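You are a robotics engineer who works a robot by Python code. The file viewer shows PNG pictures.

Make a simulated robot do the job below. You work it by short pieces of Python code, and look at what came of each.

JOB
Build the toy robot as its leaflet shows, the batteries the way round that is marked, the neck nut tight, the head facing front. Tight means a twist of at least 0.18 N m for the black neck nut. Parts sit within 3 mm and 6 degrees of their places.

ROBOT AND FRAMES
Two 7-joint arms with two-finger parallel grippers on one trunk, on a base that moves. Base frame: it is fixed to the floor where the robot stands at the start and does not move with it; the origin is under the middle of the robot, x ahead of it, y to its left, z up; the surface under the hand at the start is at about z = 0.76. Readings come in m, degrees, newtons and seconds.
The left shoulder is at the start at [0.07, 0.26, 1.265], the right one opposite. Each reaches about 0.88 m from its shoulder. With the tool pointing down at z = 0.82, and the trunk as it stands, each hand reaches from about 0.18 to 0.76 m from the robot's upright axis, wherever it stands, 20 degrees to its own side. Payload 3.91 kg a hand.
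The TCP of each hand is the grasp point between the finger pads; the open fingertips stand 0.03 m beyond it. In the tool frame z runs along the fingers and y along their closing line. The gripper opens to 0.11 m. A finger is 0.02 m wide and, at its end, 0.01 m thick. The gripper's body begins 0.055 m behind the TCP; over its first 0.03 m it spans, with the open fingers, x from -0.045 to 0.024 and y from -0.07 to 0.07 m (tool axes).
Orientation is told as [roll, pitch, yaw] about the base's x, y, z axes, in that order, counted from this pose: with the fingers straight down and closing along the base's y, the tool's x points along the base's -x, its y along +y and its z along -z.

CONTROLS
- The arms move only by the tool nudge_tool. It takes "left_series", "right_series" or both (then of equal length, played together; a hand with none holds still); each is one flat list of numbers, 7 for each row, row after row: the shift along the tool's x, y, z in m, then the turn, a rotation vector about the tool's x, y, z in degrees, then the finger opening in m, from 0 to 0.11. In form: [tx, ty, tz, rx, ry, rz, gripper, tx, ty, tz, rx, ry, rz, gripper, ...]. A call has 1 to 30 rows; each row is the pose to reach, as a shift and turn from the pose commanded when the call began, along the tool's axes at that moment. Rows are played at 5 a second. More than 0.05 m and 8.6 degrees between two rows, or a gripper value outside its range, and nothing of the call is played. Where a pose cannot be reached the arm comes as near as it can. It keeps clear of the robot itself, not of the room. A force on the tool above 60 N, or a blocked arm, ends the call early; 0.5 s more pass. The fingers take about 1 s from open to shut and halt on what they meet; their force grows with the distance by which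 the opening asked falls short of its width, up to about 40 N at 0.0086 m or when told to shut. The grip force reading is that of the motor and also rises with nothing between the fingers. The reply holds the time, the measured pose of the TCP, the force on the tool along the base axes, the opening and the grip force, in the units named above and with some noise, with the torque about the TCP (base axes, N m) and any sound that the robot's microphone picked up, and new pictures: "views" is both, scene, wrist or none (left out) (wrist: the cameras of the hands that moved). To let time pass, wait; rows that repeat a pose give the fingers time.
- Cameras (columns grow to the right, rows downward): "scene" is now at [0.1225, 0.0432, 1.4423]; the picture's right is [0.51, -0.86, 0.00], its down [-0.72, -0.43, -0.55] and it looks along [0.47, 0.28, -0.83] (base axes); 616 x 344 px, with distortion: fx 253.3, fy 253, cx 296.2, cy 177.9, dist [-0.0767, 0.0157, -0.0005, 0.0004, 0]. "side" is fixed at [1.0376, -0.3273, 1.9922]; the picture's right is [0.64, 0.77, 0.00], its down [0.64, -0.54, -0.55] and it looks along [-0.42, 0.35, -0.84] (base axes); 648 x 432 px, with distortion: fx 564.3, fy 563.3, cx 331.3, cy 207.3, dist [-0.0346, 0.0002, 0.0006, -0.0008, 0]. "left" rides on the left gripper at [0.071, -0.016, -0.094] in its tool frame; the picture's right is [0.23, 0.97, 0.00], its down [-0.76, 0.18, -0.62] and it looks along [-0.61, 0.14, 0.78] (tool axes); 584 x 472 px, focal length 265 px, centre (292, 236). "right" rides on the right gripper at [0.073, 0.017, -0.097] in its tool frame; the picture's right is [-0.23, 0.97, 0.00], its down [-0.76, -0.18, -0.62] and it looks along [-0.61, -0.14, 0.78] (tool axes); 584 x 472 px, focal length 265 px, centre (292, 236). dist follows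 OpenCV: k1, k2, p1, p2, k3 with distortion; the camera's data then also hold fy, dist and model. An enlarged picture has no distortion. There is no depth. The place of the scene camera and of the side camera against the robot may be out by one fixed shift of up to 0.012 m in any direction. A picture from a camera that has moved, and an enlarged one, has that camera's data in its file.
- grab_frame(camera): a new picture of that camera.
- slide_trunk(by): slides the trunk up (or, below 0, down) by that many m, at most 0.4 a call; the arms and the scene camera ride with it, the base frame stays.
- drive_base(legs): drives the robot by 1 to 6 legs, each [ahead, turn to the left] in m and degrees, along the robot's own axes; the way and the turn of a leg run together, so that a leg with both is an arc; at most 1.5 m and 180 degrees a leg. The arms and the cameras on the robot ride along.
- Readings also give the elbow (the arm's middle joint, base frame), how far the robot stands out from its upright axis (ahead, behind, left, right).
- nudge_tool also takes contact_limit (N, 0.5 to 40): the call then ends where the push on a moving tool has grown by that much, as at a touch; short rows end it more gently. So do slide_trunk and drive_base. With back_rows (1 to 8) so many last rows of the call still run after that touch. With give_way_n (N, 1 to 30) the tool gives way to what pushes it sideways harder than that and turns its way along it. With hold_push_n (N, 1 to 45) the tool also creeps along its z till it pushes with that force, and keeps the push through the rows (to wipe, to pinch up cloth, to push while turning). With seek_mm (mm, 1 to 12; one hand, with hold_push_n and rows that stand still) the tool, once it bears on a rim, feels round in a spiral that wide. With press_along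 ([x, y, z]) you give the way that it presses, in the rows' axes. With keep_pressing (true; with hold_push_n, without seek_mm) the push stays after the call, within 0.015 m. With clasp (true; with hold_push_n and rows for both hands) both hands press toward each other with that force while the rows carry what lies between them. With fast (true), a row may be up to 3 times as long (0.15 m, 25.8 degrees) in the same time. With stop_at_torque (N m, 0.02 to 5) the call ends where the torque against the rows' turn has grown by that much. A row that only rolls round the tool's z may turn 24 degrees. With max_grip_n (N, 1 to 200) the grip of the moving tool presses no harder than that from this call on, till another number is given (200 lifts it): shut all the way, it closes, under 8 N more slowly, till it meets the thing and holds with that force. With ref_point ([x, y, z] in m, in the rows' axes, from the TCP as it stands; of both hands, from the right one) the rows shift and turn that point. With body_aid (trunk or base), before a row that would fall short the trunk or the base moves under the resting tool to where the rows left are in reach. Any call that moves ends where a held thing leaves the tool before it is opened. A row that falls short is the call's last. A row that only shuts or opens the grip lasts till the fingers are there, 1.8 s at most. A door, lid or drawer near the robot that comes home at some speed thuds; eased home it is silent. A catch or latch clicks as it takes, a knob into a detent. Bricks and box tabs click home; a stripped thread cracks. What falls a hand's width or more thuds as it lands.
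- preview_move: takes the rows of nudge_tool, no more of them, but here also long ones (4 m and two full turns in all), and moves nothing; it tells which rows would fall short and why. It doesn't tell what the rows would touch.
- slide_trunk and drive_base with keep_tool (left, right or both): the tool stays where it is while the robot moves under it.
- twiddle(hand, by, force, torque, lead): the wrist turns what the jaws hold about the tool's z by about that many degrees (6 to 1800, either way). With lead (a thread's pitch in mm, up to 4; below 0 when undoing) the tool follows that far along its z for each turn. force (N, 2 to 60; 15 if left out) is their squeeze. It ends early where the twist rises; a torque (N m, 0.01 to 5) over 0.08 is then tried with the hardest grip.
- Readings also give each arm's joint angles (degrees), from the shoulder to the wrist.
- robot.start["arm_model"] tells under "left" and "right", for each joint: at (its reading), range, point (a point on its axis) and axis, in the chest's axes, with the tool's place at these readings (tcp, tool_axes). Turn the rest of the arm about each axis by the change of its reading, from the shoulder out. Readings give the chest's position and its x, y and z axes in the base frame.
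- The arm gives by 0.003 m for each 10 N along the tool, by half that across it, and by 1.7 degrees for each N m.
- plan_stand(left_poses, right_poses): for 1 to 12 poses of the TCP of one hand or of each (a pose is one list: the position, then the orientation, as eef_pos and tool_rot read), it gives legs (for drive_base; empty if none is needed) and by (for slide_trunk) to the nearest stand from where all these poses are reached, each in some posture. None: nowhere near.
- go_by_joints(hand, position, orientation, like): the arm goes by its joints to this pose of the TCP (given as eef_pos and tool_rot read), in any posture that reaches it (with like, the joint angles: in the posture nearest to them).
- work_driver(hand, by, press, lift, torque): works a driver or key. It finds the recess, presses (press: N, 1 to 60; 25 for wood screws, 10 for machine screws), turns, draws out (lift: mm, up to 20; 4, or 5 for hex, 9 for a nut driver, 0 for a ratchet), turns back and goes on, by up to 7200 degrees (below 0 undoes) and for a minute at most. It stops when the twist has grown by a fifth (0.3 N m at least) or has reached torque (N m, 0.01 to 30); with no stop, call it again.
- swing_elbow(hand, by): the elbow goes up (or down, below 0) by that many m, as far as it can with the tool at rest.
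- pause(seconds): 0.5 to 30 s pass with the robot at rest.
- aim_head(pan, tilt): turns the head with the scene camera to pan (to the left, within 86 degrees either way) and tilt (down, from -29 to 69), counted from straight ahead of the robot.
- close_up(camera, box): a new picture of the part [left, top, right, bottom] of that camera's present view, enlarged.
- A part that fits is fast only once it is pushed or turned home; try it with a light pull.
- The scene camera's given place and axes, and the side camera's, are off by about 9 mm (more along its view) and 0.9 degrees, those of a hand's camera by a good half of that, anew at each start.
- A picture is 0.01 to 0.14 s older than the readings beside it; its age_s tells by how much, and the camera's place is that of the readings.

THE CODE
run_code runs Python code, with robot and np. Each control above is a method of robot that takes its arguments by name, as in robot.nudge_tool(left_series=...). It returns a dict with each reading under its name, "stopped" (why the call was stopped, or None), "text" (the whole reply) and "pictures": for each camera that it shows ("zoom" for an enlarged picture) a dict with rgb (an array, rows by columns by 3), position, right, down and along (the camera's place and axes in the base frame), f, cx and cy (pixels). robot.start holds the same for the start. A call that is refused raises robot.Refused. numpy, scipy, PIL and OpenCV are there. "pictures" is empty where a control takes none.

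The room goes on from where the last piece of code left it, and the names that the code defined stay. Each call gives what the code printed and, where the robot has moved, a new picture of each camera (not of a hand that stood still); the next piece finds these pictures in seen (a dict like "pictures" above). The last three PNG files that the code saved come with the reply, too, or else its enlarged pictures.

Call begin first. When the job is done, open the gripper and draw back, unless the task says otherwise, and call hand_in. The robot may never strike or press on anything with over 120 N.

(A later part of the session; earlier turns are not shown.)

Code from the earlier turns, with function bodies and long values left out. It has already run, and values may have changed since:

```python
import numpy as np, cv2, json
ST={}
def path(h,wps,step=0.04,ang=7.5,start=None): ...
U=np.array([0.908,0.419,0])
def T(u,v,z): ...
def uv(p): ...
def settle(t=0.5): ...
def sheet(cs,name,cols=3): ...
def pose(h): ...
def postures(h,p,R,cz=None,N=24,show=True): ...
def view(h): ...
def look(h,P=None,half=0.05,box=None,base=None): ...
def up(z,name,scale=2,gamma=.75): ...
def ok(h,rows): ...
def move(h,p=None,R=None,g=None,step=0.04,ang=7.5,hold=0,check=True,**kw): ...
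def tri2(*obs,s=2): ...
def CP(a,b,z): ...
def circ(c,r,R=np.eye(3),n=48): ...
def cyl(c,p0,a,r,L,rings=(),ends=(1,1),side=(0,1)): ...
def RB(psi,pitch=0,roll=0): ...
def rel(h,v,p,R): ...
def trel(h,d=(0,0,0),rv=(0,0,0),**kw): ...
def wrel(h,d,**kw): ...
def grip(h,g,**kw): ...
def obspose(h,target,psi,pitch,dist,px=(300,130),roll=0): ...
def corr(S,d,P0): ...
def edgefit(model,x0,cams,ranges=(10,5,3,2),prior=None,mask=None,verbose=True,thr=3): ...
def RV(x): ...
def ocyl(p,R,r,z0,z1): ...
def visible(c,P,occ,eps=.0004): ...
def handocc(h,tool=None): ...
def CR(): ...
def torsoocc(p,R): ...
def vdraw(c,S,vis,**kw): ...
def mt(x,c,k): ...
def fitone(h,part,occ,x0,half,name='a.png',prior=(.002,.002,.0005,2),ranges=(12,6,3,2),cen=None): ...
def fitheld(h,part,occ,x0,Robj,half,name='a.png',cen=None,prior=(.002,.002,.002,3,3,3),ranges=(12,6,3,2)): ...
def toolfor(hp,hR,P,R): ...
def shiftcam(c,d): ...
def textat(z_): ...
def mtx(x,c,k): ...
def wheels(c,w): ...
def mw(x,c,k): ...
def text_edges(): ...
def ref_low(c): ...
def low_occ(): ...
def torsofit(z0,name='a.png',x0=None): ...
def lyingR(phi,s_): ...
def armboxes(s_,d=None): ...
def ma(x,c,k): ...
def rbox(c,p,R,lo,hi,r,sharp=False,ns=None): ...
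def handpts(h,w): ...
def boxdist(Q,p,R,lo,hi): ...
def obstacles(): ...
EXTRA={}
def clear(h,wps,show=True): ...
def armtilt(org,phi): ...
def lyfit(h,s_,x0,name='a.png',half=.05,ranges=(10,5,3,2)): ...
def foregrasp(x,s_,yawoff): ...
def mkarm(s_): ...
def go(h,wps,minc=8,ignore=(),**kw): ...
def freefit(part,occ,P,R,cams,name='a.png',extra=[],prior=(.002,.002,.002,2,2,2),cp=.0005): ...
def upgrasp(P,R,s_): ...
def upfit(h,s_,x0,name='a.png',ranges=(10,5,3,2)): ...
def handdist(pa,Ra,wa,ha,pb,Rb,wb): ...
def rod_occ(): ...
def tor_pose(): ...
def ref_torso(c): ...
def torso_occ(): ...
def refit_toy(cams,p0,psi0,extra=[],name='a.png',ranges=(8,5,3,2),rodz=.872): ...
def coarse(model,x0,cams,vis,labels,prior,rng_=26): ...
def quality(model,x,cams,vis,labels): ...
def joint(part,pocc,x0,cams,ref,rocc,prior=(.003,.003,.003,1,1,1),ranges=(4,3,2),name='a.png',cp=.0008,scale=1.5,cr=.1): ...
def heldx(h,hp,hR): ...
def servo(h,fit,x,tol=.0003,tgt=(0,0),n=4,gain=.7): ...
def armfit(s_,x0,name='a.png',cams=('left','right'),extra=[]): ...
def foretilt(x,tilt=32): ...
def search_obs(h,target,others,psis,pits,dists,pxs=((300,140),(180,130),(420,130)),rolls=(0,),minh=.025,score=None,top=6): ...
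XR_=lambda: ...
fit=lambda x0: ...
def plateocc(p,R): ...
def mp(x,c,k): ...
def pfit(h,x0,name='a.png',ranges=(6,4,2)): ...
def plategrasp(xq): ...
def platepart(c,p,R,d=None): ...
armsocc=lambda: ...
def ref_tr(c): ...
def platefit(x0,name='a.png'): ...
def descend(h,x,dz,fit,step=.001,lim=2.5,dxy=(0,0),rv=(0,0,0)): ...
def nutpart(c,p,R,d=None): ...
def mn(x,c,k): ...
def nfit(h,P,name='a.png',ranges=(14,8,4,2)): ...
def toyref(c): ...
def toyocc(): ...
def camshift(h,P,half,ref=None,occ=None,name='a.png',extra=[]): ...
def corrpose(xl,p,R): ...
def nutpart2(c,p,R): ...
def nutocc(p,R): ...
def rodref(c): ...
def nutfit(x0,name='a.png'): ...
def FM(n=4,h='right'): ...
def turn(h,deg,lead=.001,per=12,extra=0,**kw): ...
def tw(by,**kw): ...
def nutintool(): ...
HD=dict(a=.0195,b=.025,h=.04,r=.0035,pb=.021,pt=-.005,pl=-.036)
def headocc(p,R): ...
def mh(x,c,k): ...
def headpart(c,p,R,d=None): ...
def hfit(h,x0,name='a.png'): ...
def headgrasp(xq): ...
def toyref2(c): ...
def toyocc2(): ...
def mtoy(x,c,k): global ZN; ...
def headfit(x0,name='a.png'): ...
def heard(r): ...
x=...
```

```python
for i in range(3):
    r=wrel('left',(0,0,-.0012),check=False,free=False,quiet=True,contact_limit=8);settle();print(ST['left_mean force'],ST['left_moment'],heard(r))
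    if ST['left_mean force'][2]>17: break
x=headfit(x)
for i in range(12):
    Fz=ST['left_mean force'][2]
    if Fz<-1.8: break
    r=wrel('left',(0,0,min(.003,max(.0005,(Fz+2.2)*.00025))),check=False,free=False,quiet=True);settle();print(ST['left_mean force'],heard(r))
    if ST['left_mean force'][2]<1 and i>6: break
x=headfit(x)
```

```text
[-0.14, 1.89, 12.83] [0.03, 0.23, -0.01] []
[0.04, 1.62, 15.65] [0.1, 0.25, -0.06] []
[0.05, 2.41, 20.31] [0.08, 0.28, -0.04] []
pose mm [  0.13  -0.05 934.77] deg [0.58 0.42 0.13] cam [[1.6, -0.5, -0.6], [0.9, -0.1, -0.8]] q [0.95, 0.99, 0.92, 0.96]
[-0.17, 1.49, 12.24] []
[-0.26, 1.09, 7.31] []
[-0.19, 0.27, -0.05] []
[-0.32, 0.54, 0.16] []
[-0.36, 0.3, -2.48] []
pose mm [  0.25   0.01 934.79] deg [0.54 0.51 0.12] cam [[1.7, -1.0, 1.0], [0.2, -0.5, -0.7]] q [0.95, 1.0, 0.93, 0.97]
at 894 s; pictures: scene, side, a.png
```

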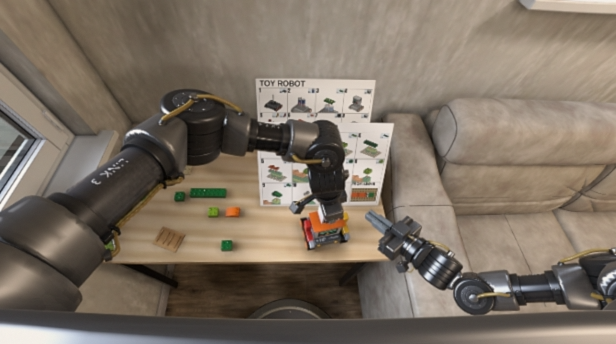

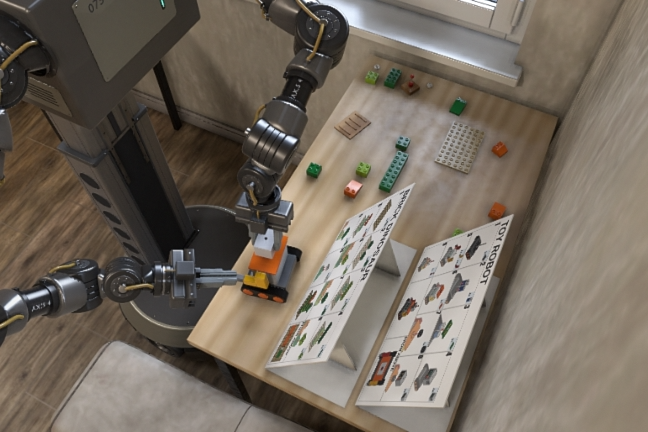

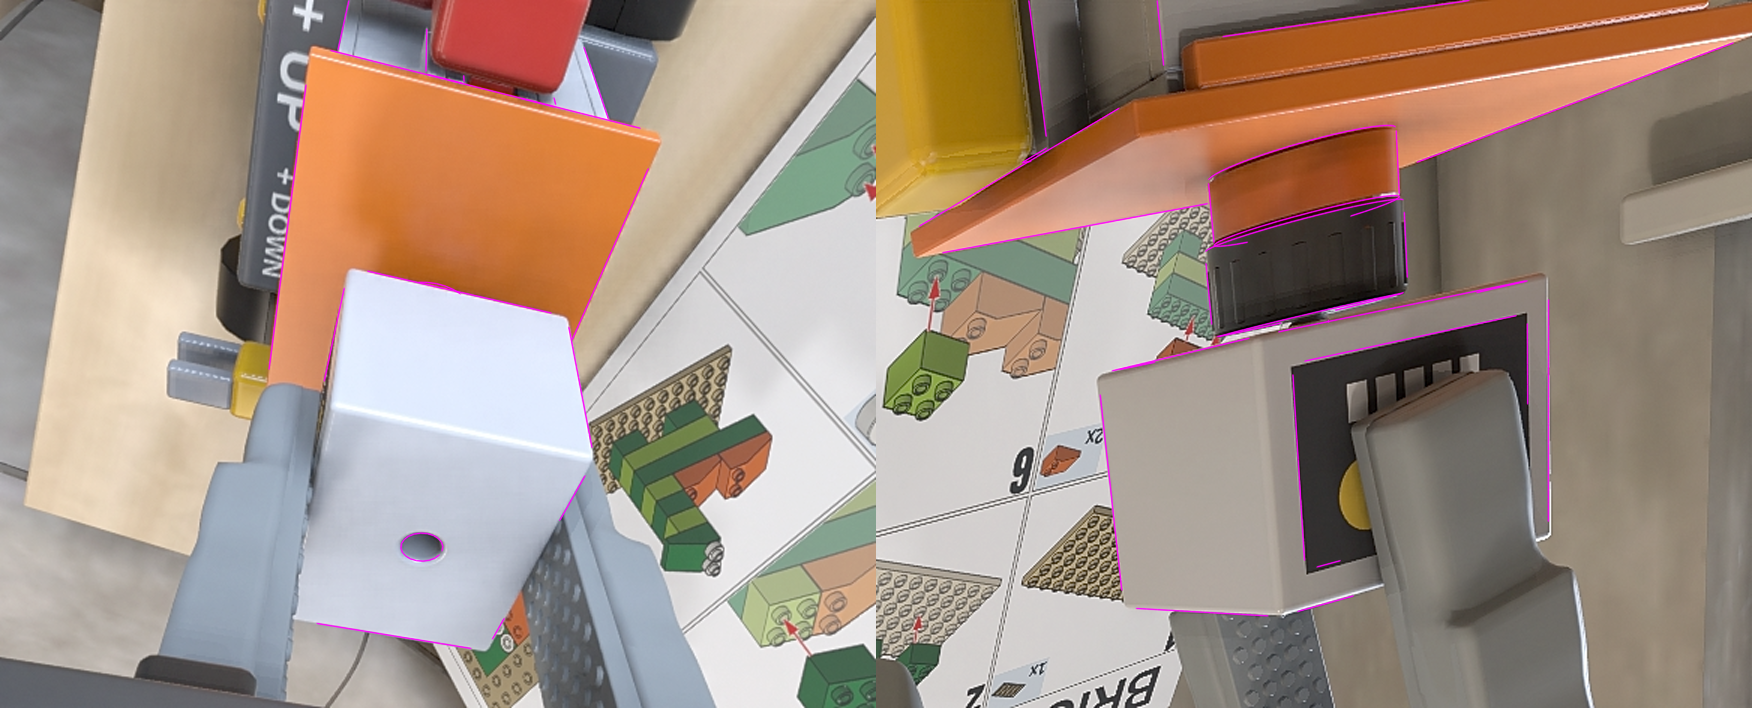

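```python
wrel('left',(0,0,-.0007),check=False,free=False,quiet=True);settle();print(ST['left_mean force'])
grip('left',.058);settle()
trel('left',(0,0,-.045),step=.01);settle()
XH=headfit(x)
EXTRA['head']=(CP(0,0,0),CR(),(-.02,-.026,.896),(.02,.026,.9355))
ANT=np.array([0.2654,0.6342,0.8113])
for pit in(-20,-30):
    R=RB(114.8,pit);pg=ANT-[0,0,.033]-.027*R[:,2]
    print(pit,uv(pg));o=postures('left',pg,R,N=14)
    print(clear('left',[(T(.42,.0,1.03),None,None),(T(.45,.3,.98),RB(210,-10),.03),(pg-.1*R[:,2],R,.03),(pg,R,.03)]))
```

```text
[-1.0, 0.18, -3.1]
left [0.4915, -0.0484, 0.939] [0.4, -10.4, -54.6] F [-0.58, 0.3, -0.57] M [-0.01, -0.01, 0.0] w 0.0577 gf 0.1 j [72.4, -9.1, -105.0, 79.8, -64.4, -17.4, 98.9] stop None ["left joints allow a turn about the tool's z of: [290.0, -80.0]"]
left [0.4835, -0.0415, 0.983] [0.5, -10.5, -54.6] F [0.2, -0.7, 0.6] M [0.01, 0.0, 0.01] w 0.0577 gf 0.1 j [76.3, -7.2, -101.1, 87.3, -69.8, -16.5, 104.7] stop None ["left joints allow a turn about the tool's z of: [300.0, -70.0]"]
pose mm [  0.3    0.09 934.8 ] deg [0.68 0.39 0.38] cam [[0.7, -1.2, -0.3], [0.3, -0.5, -0.6]] q [0.99, 1.0, 0.92, 0.95]
-20 [0.5067 0.4554 0.8037]
   [ 28.  38. -18.  44. -44. -58. 132.] mg 40 elbow uvz [0.26 0.34 1.13] j5 [0.46 0.42 1.04]
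   [ 28.  15.  23.  46.  39. -63.  27.] mg 38 elbow uvz [0.28 0.23 1.08] j5 [0.48 0.32 0.99]
   [ 51.   8.  89.  41.  50. -13. -35.] mg 31 elbow uvz [0.37 0.2  1.15] j5 [0.52 0.35 1.05]
   [  61.   41. -119.   44.  -45.   -5. -163.] mg 9 elbow uvz [0.35 0.34 1.22] j5 [0.51 0.37 1.06]
clear mm {'table': 12, 'head': 21, 'sill': 24}
{'table': 12, 'head': 21, 'sill': 24}
-30 [0.5067 0.4512 0.8017]
   [ 24.  36. -22.  51. -30. -67. 126.] mg 46 elbow uvz [0.24 0.33 1.11] j5 [0.45 0.38 1.01]
   [ 19.  24.  -3.  53.  19. -70.  70.] mg 45 elbow uvz [0.23 0.27 1.07] j5 [0.44 0.32 0.98]
   [ 24.  15.  11.  47.  42. -60.  37.] mg 38 elbow uvz [0.26 0.22 1.07] j5 [0.47 0.29 0.97]
   [ 54.   3. 102.  49.  37.   1. -44.] mg 26 elbow uvz [0.38 0.16 1.16] j5 [0.51 0.32 1.03]
   [  60.   37. -120.   44.  -49.  -15. -158.] mg 14 elbow uvz [0.36 0.32 1.21] j5 [0.51 0.33 1.04]
clear mm {'table': 11, 'head': 21}
{'table': 11, 'head': 21}
at 898 s; pictures: scene, left, side, a.png
```

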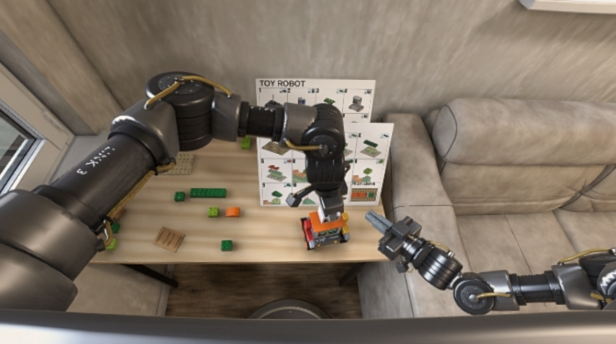

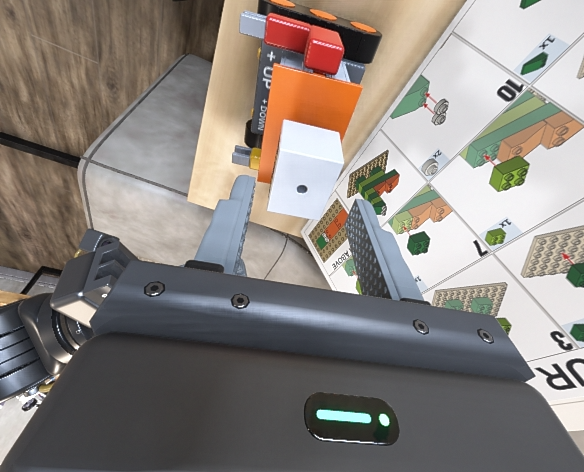

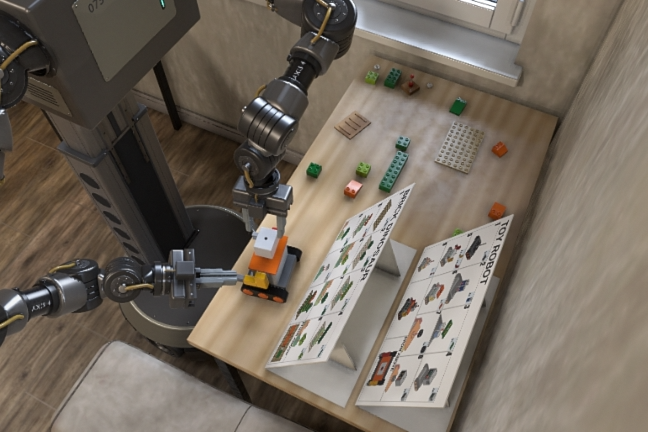

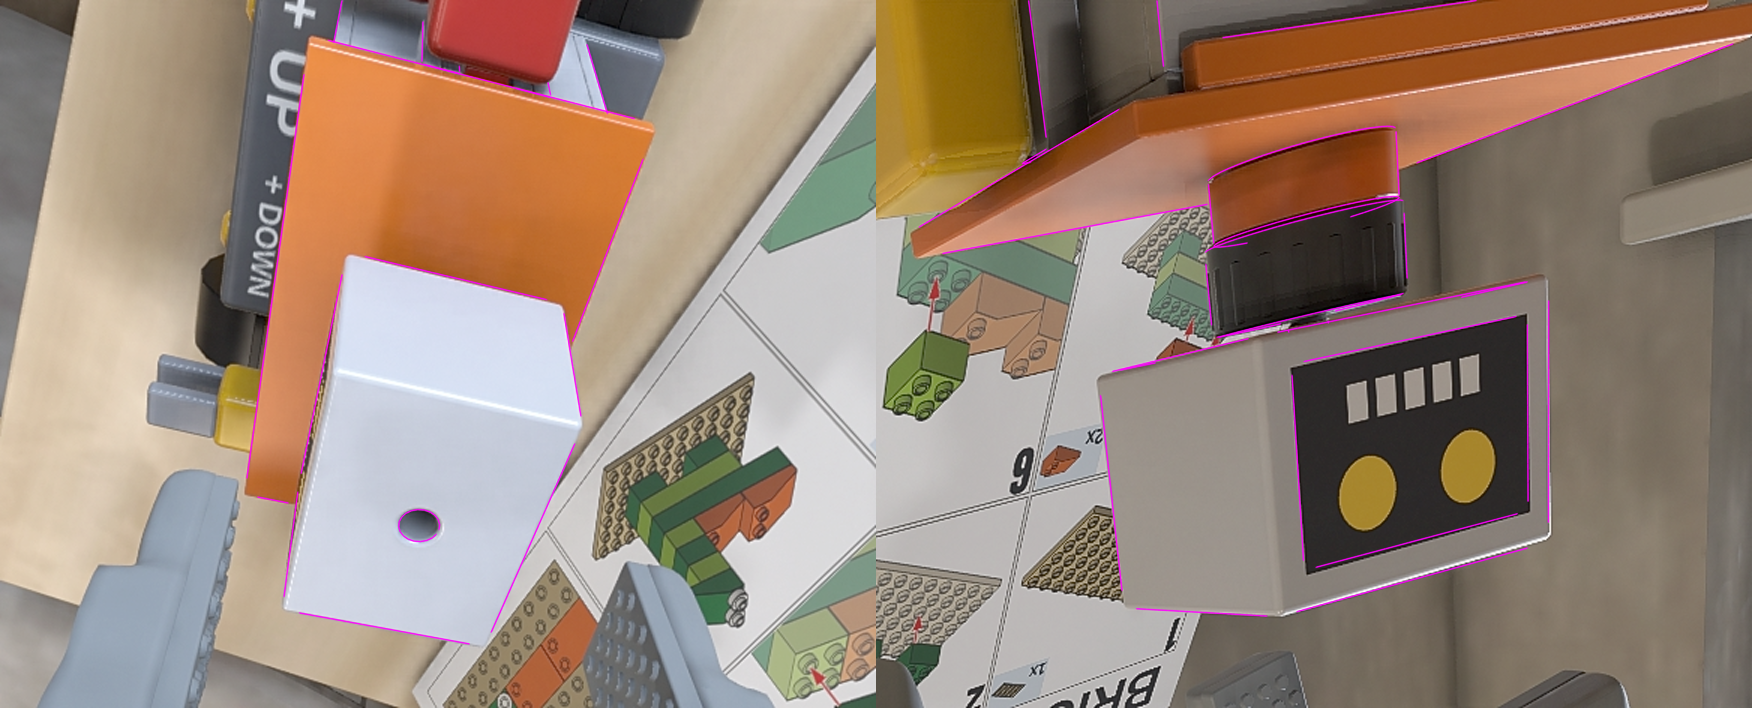

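```python
p,R=pose('left')
go('left',[(p+[0,0,.03],R,None),(T(.42,.0,1.03),R,.04),(T(.45,.25,1.0),RB(215,-10),.04)]);settle()
pO,RO=obspose('left',ANT-[0,0,.022],175,-25,.22,px=(300,130));print(uv(pO))
go('left',[(pO,RO,.04)]);settle()
zA1=look('left',ANT-[0,0,.022],.036);up(zA1,'a.png')
print(uv(ST['left_elbow']))
```

```text
clear mm {'head': 29}
left [0.3025, 0.4167, 0.9974] [0.3, -10.1, -144.8] F [0.5, -0.4, -0.6] M [0.02, -0.04, -0.03] w 0.0395 gf 0.1 j [91.2, 52.9, -118.9, 102.3, -67.2, 3.9, -29.6] stop None ["left joints allow a turn about the tool's z of: [140.0, -200.0]"]
[0.5273 0.4475 0.8909]
clear mm {'sill': 16}
PREVIEW left hand would fall short: row 6 (row 6: joint 3 at its end (1 is at the shoulder); short by 0.027 m and 5.0 degrees; another posture of the arm reaches the last pose; with body_aid the robot looks for a place from which the rows are in reach)
Traceback (most recent call last):
  File "code184", line 4, in <module>
    go('left',[(pO,RO,.04)]);settle()
    ~~^^^^^^^^^^^^^^^^^^^^^^
  File "code79", line 5, in go
    return moves(h,wps,**kw)
  File "code27", line 13, in moves
    if check and not ok(h,rows): raise RuntimeError('not reachable')
                                 ^^^^^^^^^^^^^^^^^^^^^^^^^^^^^^^^^^^
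RuntimeError: not reachable
at 903 s; pictures: scene, left, side
```

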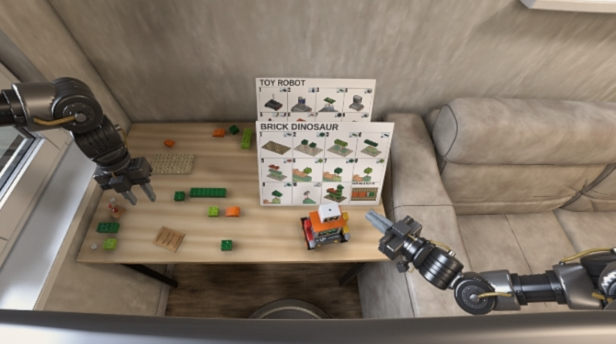

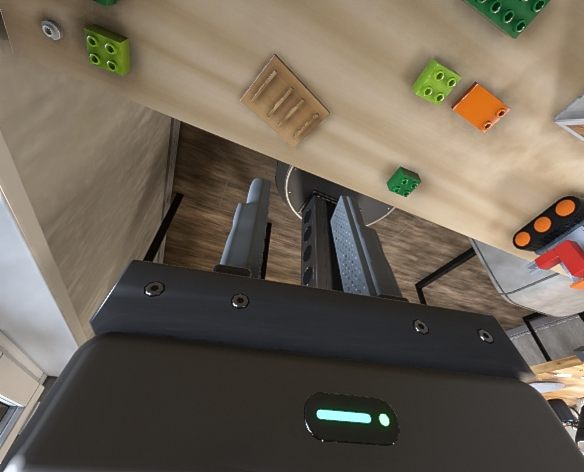

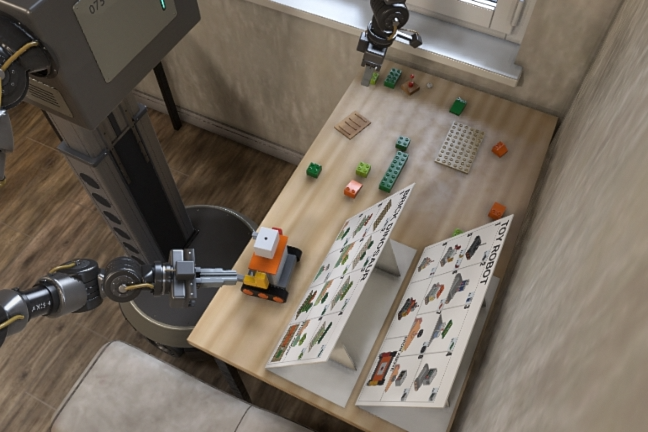

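```python
for yw in(140,130,120,110):
  for pit in(-20,-28):
    R=RB(yw,pit);pg=ANT-[0,0,.033]-.027*R[:,2]
    w=[(T(.48,.33,.95),RB(160,-20),.03),(pg-.1*R[:,2],R,.03),(pg,R,.03)]
    print(yw,pit,clear('left',w,show=False),ok('left',path('left',w)))
```

```text
140 -20 {'sill': -4, 'table': 12} True
PREVIEW left hand would fall short: row 14 (row 14: joint 3 at its end (1 is at the shoulder); short by 0.012 m and 0.0 degrees; another posture of the arm reaches the last pose; with body_aid the robot looks for a place from which the rows are in reach)
140 -28 {'sill': 8, 'table': 11} False
130 -20 {'sill': 7, 'table': 12} True
130 -28 {'table': 11, 'sill': 19} True
120 -20 {'table': 12, 'sill': 18} True
120 -28 {'table': 11} True
110 -20 {'table': 12, 'sill': 19} True
110 -28 {'table': 11} True
at 903 s; pictures: scene, side
```

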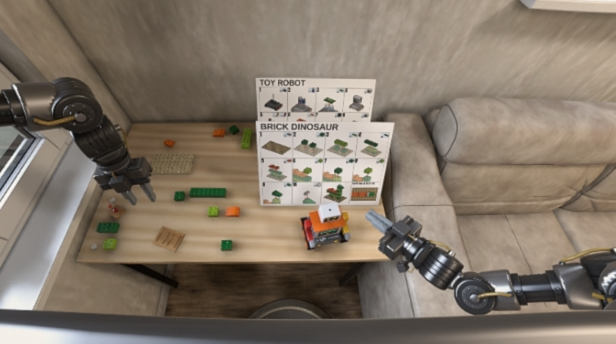

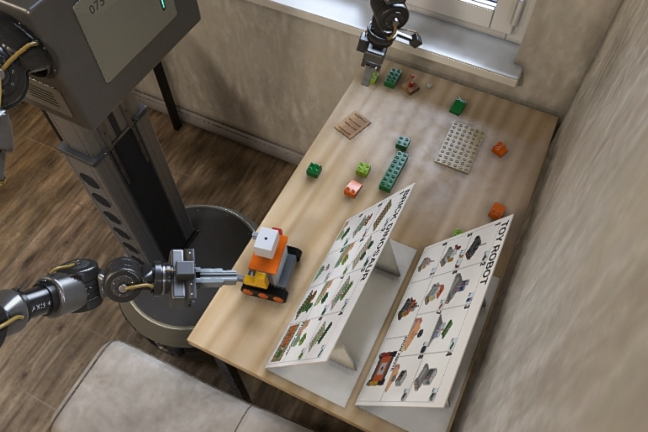

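```python
Rg=RB(115,-22);pg=ANT-[0,0,.033]-.027*Rg[:,2]
go('left',[(T(.45,.32,.95),RB(160,-20),.04),(pg-.08*Rg[:,2]-.09*U,Rg,.06)]);settle()
zA1=look('left',ANT-[0,0,.022],.034);up(zA1,'a.png')
go('left',[(pg-.065*Rg[:,2],Rg,.04)]);settle()
zA2=look('left',ANT-[0,0,.022],.034);up(zA2,'b.png')
print(uv(ST['left_elbow']))
```

```text
clear mm {}
left [0.1983, 0.5611, 0.8783] [-0.2, -22.1, 115.1] F [0.1, 0.3, 0.0] M [-0.03, -0.04, 0.05] w 0.0598 gf 0.1 j [74.6, 58.1, -125.9, 88.5, -53.5, -25.4, -144.3] stop None ["left joints allow a turn about the tool's z of: [30.0, -330.0]"]
clear mm {}
left [0.2805, 0.6021, 0.8643] [0.2, -22.0, 115.1] F [0.8, 1.0, 0.1] M [0.05, -0.01, 0.02] w 0.0414 gf 0.0 j [72.5, 45.9, -124.0, 64.4, -52.7, -12.6, -151.9] stop None ["left joints allow a turn about the tool's z of: [30.0, -360.0]"]
[0.3544 0.3716 1.284 ]
at 909 s; pictures: scene, left, side, a.png, b.png
```

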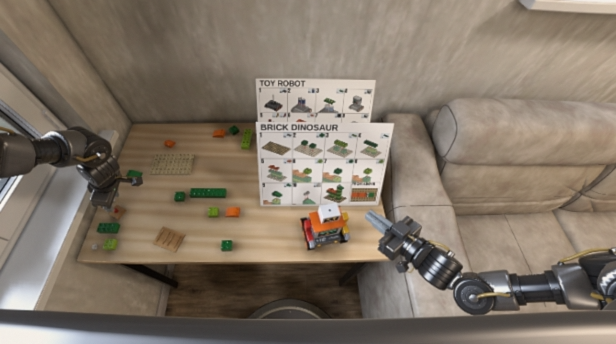

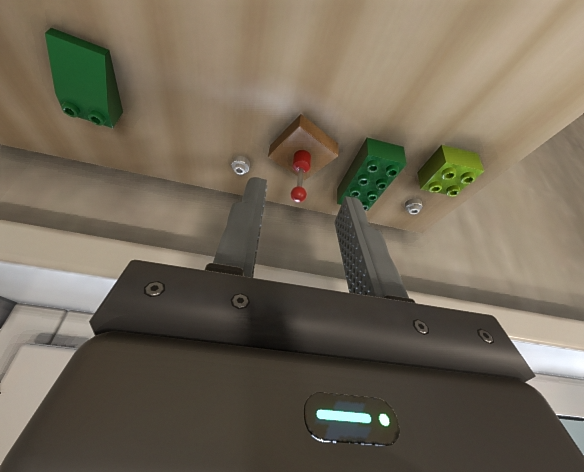

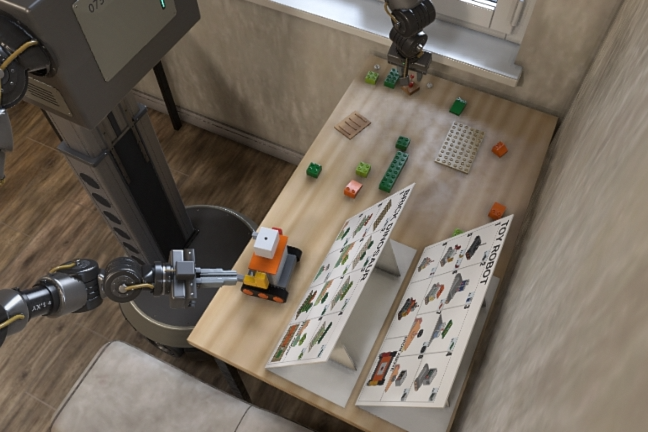

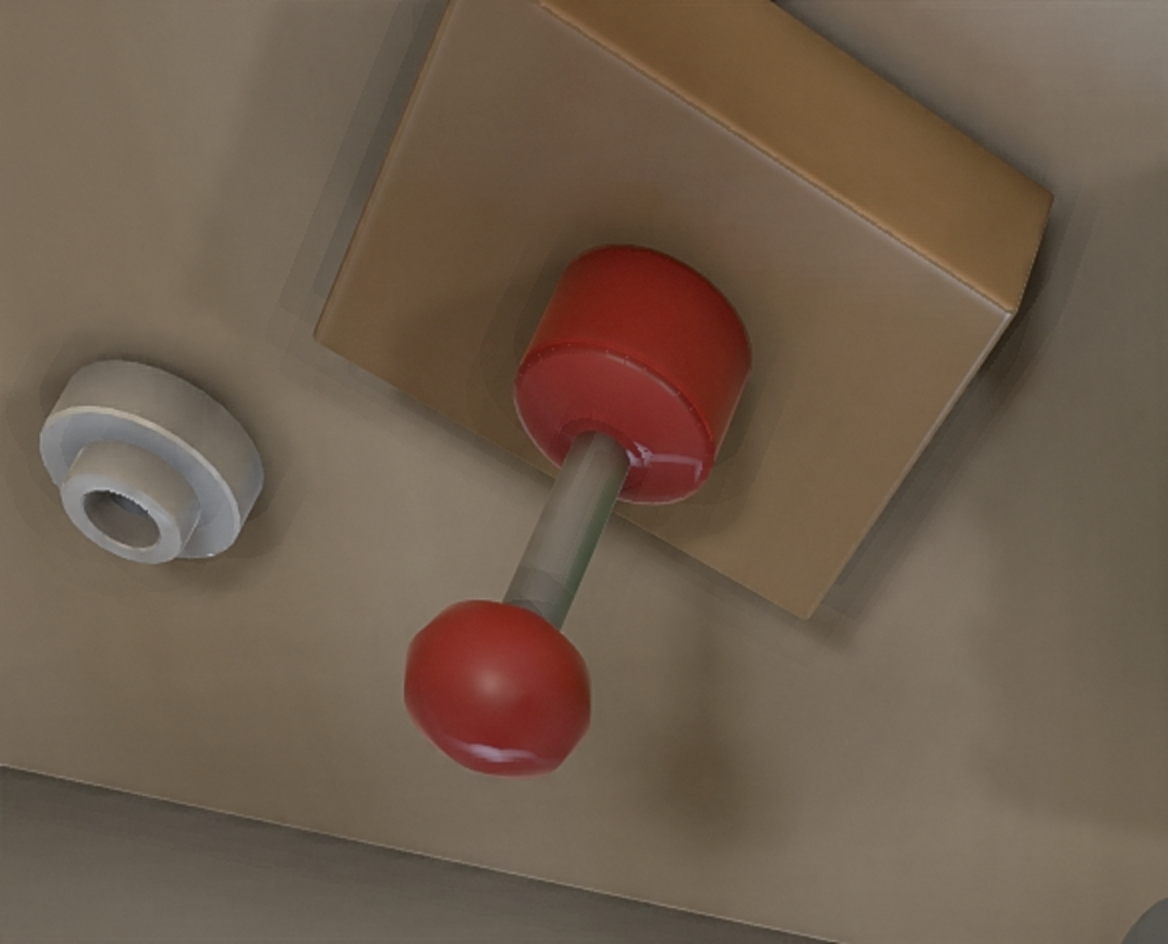

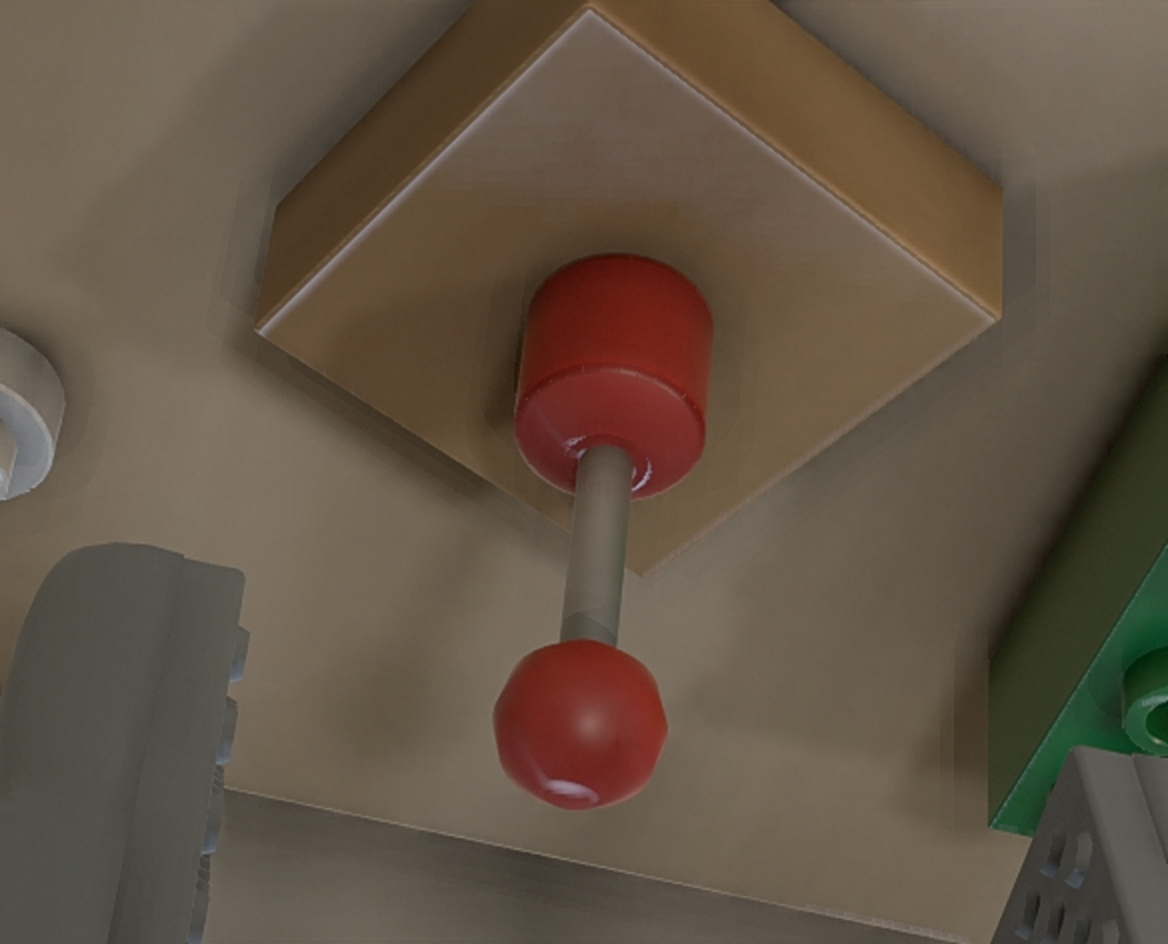

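```python
Bc,_=tri2((zA1,(498,688)),(zA2,(580,724)));Ct,_=tri2((zA1,(614,424)),(zA2,(610,433)));Hc,_=tri2((zA1,(1011,314)),(zA2,(998,319)));print(Bc,Ct,Hc)
AT=dict(rc=.007,hc=.012,rs=.0018,rb=.0055,zb=float(Bc[2]-Hc[2]),rp=.003,lp=.009)
AT['hc']=float(Ct[2]-Hc[2])
def antpart(c,p,R,d=None,peg=False):
    d=d or AT;a=R[:,2];S=cyl(c,p,a,d['rc'],d['hc'],ends=(1,0),side=(.08,.92))
    cam=R.T@(c['position']-p);t0=np.arctan2(cam[1],cam[0])
    t=t0+(np.linspace(np.pi*.55,np.pi*1.45,16) if cam[2]>d['hc'] else np.linspace(-np.pi*.45,np.pi*.45,16));S.append(p+np.c_[d['rc']*np.cos(t),d['rc']*np.sin(t),0*t+d['hc']-.0002]@R.T)
    S+=cyl(c,p+a*(d['hc']+.001),a,d['rs'],d['zb']-d['hc']-d['rb']-.001,ends=(0,0))
    b=p+a*d['zb'];w=c['position']-b;w/=np.linalg.norm(w);e1=np.cross(w,a);e1/=np.linalg.norm(e1);S.append(circ(b,d['rb'],np.c_[e1,np.cross(w,e1),w],30)[:-1])
    if peg: S+=cyl(c,p-a*d['lp'],a,d['rp'],d['lp'],ends=(1,0),side=(.15,.9))
    return S
def antocc(p,R): d=AT;return [ocyl(p,R,d['rc']-.0003,0,d['hc']-.0003),ocyl(p,R,d['rs'],0,d['zb']),ocyl(p,R,d['rb']*.8,d['zb']-d['rb']*.6,d['zb']+d['rb']*.6),ocyl(p,R,d['rp']-.0002,-d['lp'],0)]
AKs=['rc','hc','rs','rb','zb'];cams=[zA1,zA2]
def man(x,c,k):
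    d=dict(AT);d.update(zip(AKs,x[5:10]));return corr(antpart(c,x[:3],RV([x[3],x[4],0]),d),x[10+3*k:13+3*k],0)
P0=np.r_[Ct[:2],Hc[2]];x0=np.r_[P0,0,0,[AT[k] for k in AKs],np.zeros(6)]
vis=[visible(c,np.concatenate(man(x0,c,k)),antocc(P0,np.eye(3)),eps=.0001) for k,c in enumerate(cams)]
xa_=edgefit(man,x0,cams,ranges=(10,6,3,2),prior=[.002]*3+[2,2]+[.001]*5+[.0005]*6,mask=lambda k,q,P:vis[k])
sheet([vdraw(c,man(xa_,c,k),vis[k],scale=1.5,gamma=.7,col=(0,255,255)) for k,c in enumerate(cams)],'a.png',2)
print(dict(zip(AKs,np.round(xa_[5:10]*1000,2))))
```

```text
[0.2651 0.6317 0.8134] [0.265  0.6316 0.7868] [0.2449 0.613  0.7758]
fit [ 0.2648  0.6319  0.7758 -0.0271  0.0997  0.0069  0.0106  0.002   0.0057
  0.0374  0.0001 -0.0003  0.0001 -0.0001  0.0003 -0.0001] med px 0.25 n 276
{'rc': np.float64(6.91), 'hc': np.float64(10.56), 'rs': np.float64(1.97), 'rb': np.float64(5.69), 'zb': np.float64(37.43)}
at 909 s; pictures: a.png
```

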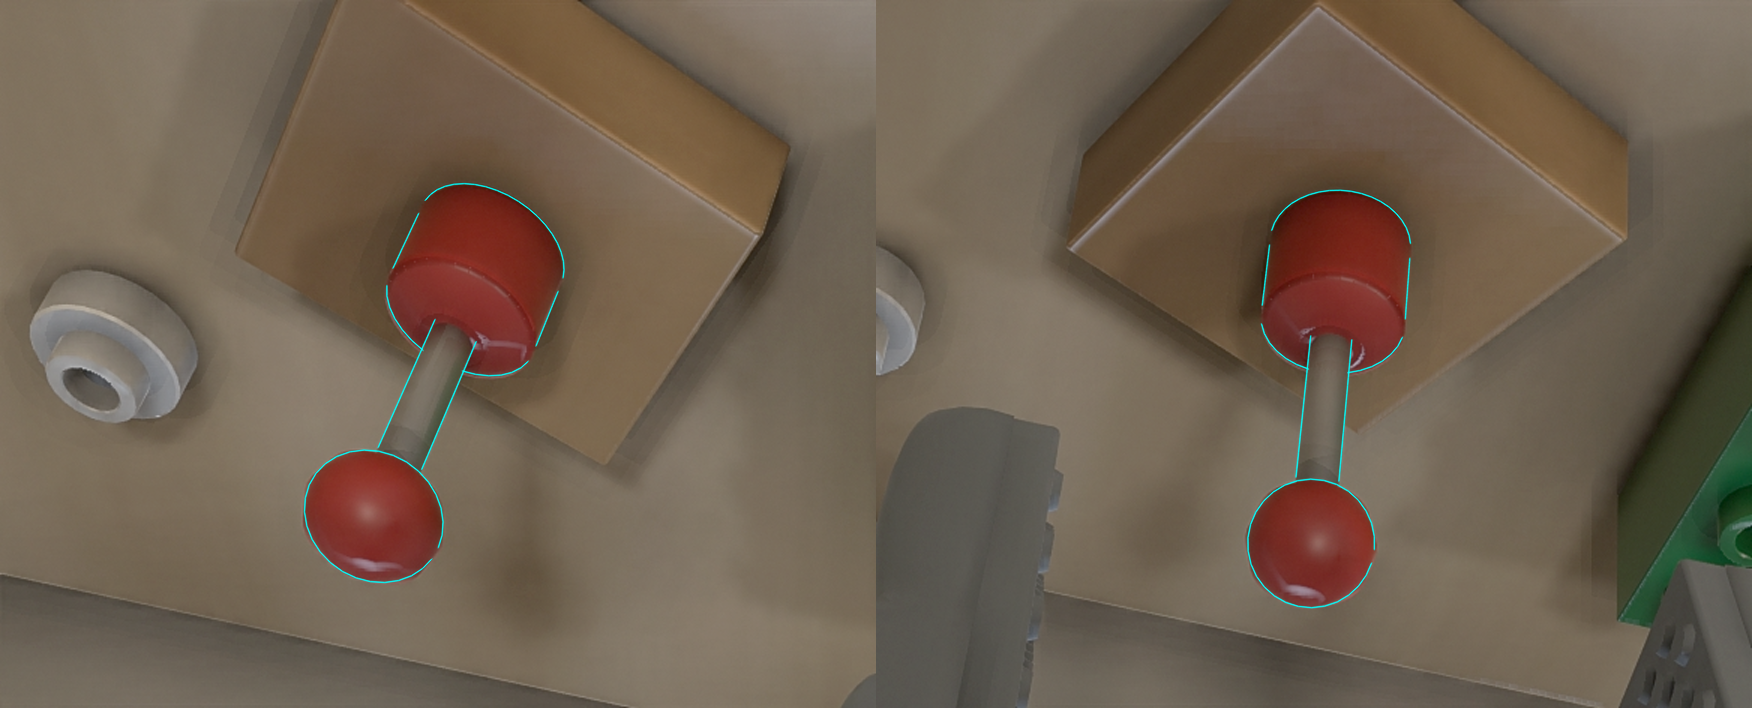

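```python
AT.update(zip(AKs,xa_[5:10]))
def afit(h,P,name='a.png'):
    v=view(h);z=look(h,P+[0,0,.016],.03,base=v);m=lambda x,c,k: antpart(c,x,np.eye(3))
    vis=visible(z,np.concatenate(m(P,z,0)),antocc(P,np.eye(3))+handocc(h,v['tool']),eps=.0001)
    x=coarse(m,np.array(P),[z],[vis],[np.zeros(len(vis))],[.002,.002,.0007],rng_=30)
    x=edgefit(m,x,[z],ranges=(6,4,2),prior=[.002,.002,.001],mask=lambda k,q,P:vis);vdraw(z,m(x,z,0),vis,name=name,scale=1.5,gamma=.7,col=(0,255,255))
    pt,Rt=v['tool'];print(' in tool',np.round(Rt.T@(x-pt)*1000,2));return x,v
def antgrasp(P):
    R=RB(115,-22);s_=np.sin(np.radians(22));Q=P+[0,0,.0014+.005*s_];return Q-R@np.array([.005,0,.03]),R
PA=xa_[:3]+xa_[13:16]
PA,v=afit('left',PA)
p1,R1=rel('left',v,*antgrasp(PA));print('target in tool',Rg.T@(PA-antgrasp(PA)[0])*1000)
go('left',[(p1-.015*R1[:,2],R1,.028)],step=.01,contact_limit=3);settle()
PA,v=afit('left',PA)
```

```text
fit [0.2646 0.6324 0.7754] med px 0.25 n 136
 in tool [ 2.26  1.2  94.04]
target in tool [ 6.2261 -0.     33.0347]
clear mm {}
left [0.2714, 0.6216, 0.8221] [-0.1, -22.0, 115.0] F [0.0, 0.3, -1.3] M [0.03, -0.01, 0.0] w 0.028 gf 0.0 j [65.9, 42.4, -124.8, 52.3, -46.2, -7.5, -156.2] stop None ["left joints allow a turn about the tool's z of: [30.0, -360.0]"]
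fit [0.2648 0.6325 0.7755] med px 0.27 n 144
 in tool [ 6.44  1.13 47.78]
at 912 s; pictures: scene, left, side, a.png
```

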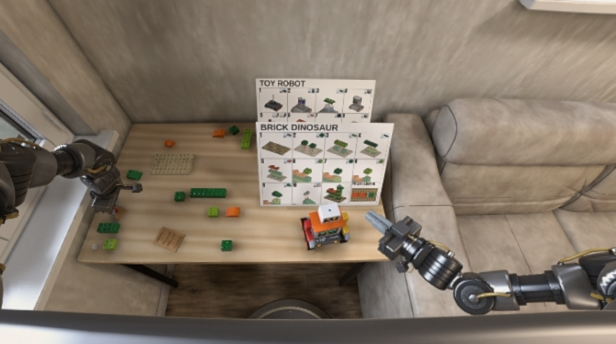

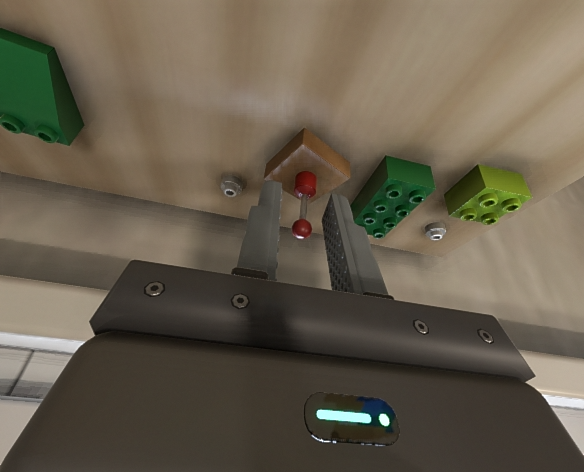

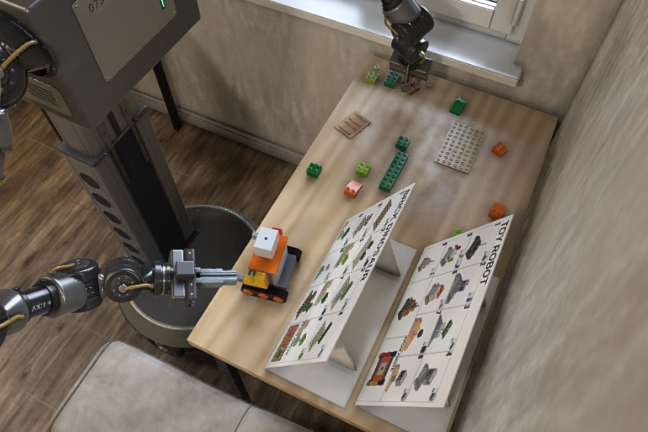

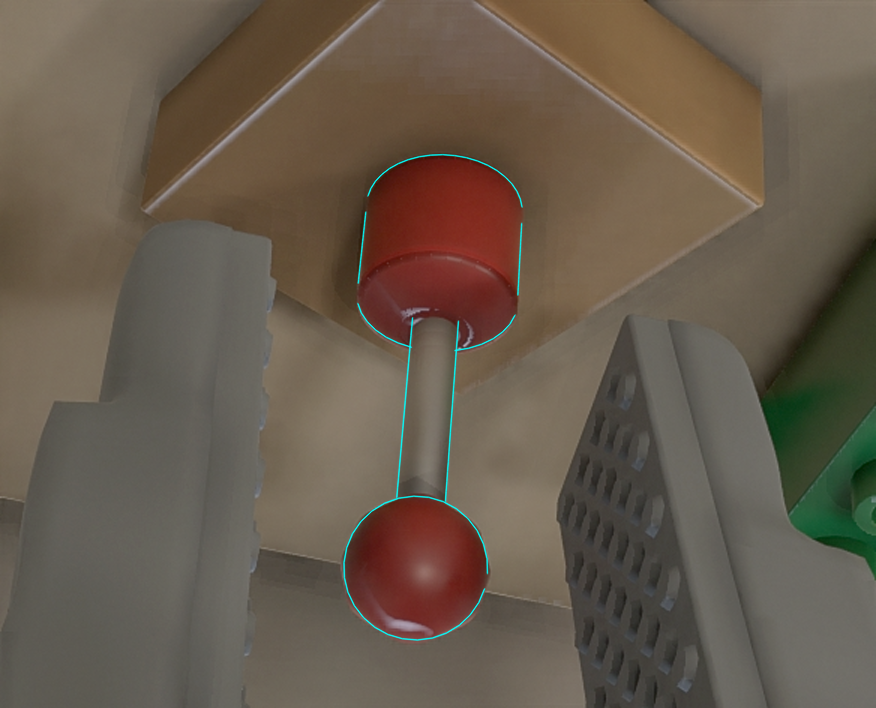

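```python
p1,R1=rel('left',v,*antgrasp(PA))
r=move('left',p1,R1,.028,step=.003,contact_limit=2.5,free=False);settle()
PA,v=afit('left',PA);print(ST['left_mean force'])
```

```text
left [0.2676, 0.6252, 0.8082] [-0.2, -22.0, 115.0] F [-0.7, 0.3, -0.3] M [0.01, -0.01, -0.02] w 0.028 gf 0.1 j [63.6, 40.8, -125.0, 47.7, -44.4, -5.5, -157.2] stop None ["left joints allow a turn about the tool's z of: [30.0, -360.0]"]
fit [0.2642 0.6329 0.7755] med px 0.33 n 142
 in tool [ 5.42  0.18 33.47]
[-0.06, 0.24, 0.03]
at 914 s; pictures: scene, left, side, a.png
```

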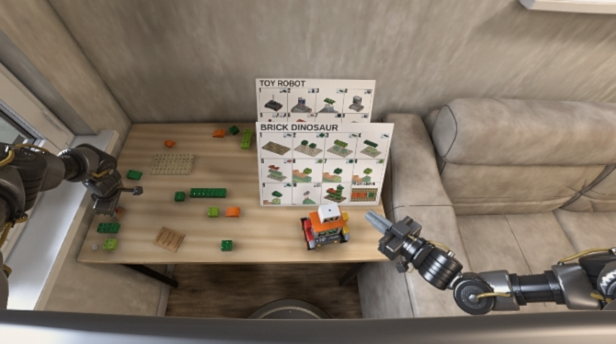

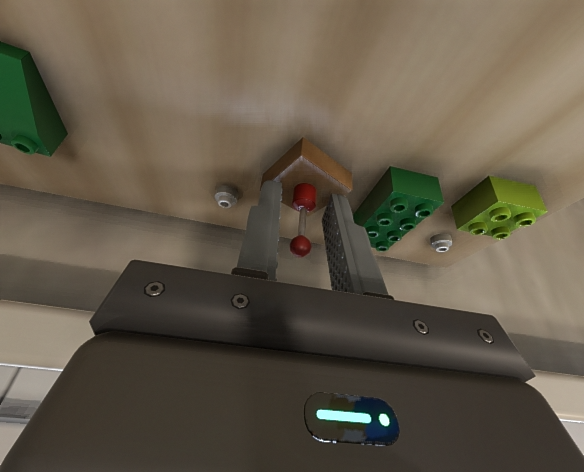

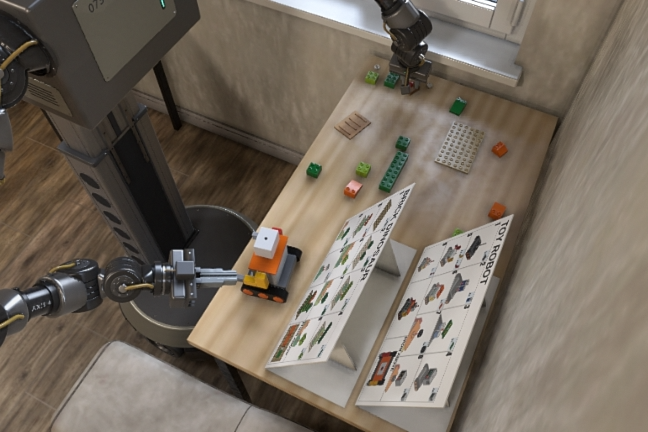

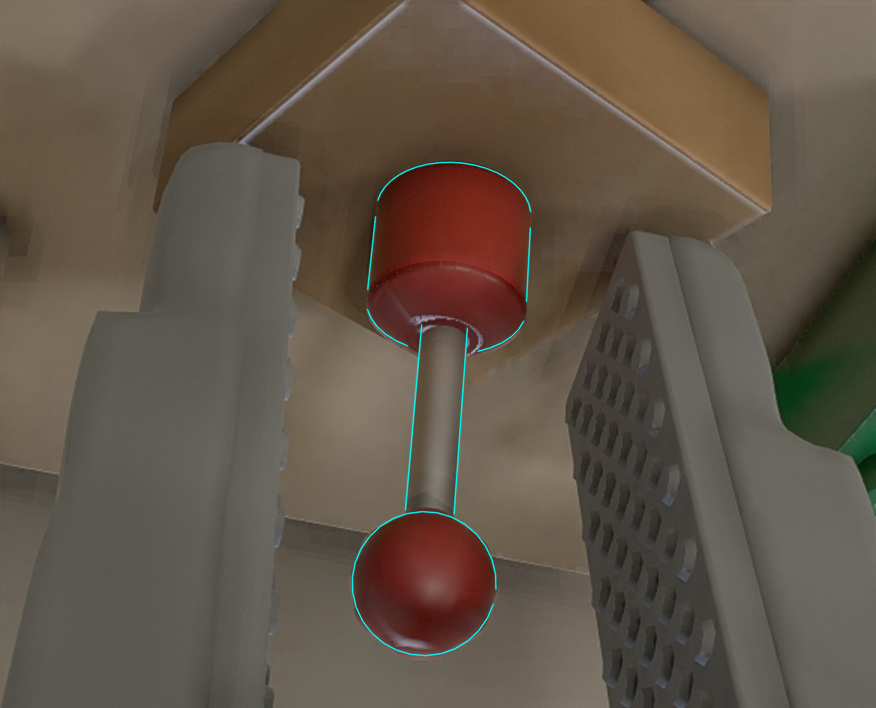

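```python
pt,Rt=v['tool'];hp0=Rt.T@(PA-pt);hR0=Rt.T@np.eye(3)
grip('left',0,max_grip_n=25);settle()
p,R=pose('left');go('left',[(p+[0,0,.022],R,None)],step=.003,contact_limit=4);settle()
z=look('left',PA+[0,0,.025],.04);up(z,'b.png',scale=1.5,gamma=.7)
hp,hR=fitheld('left',antpart,antocc,np.r_[hp0[0],0,hp0[2],0,0,0],hR0,.032,ranges=(8,5,3,2),cen=hp0+hR0@np.array([0,0,.014]))
```

```text
left [0.2674, 0.6252, 0.8084] [-0.1, -22.0, 115.0] F [0.05, -0.13, 0.06] M [-0.04, 0.04, 0.01] w 0.0128 gf 21.3 j [63.6, 40.8, -125.0, 47.8, -44.4, -5.5, -157.2] stop None ["left joints allow a turn about the tool's z of: [30.0, -360.0]"]
clear mm {'table': 24, 'sill': 26}
left [0.2674, 0.6264, 0.8312] [-0.1, -22.0, 115.0] F [1.4, -0.2, 0.2] M [0.01, -0.01, 0.02] w 0.0128 gf 21.0 j [67.1, 43.8, -125.0, 53.9, -46.7, -7.8, -156.5] stop None ["left joints allow a turn about the tool's z of: [30.0, -360.0]"]
fit [ 0.0056 -0.0001  0.0323 -0.3345 -0.8249  0.1355] med px 0.23 n 59
at 918 s; pictures: scene, left, side, b.png, a.png
```

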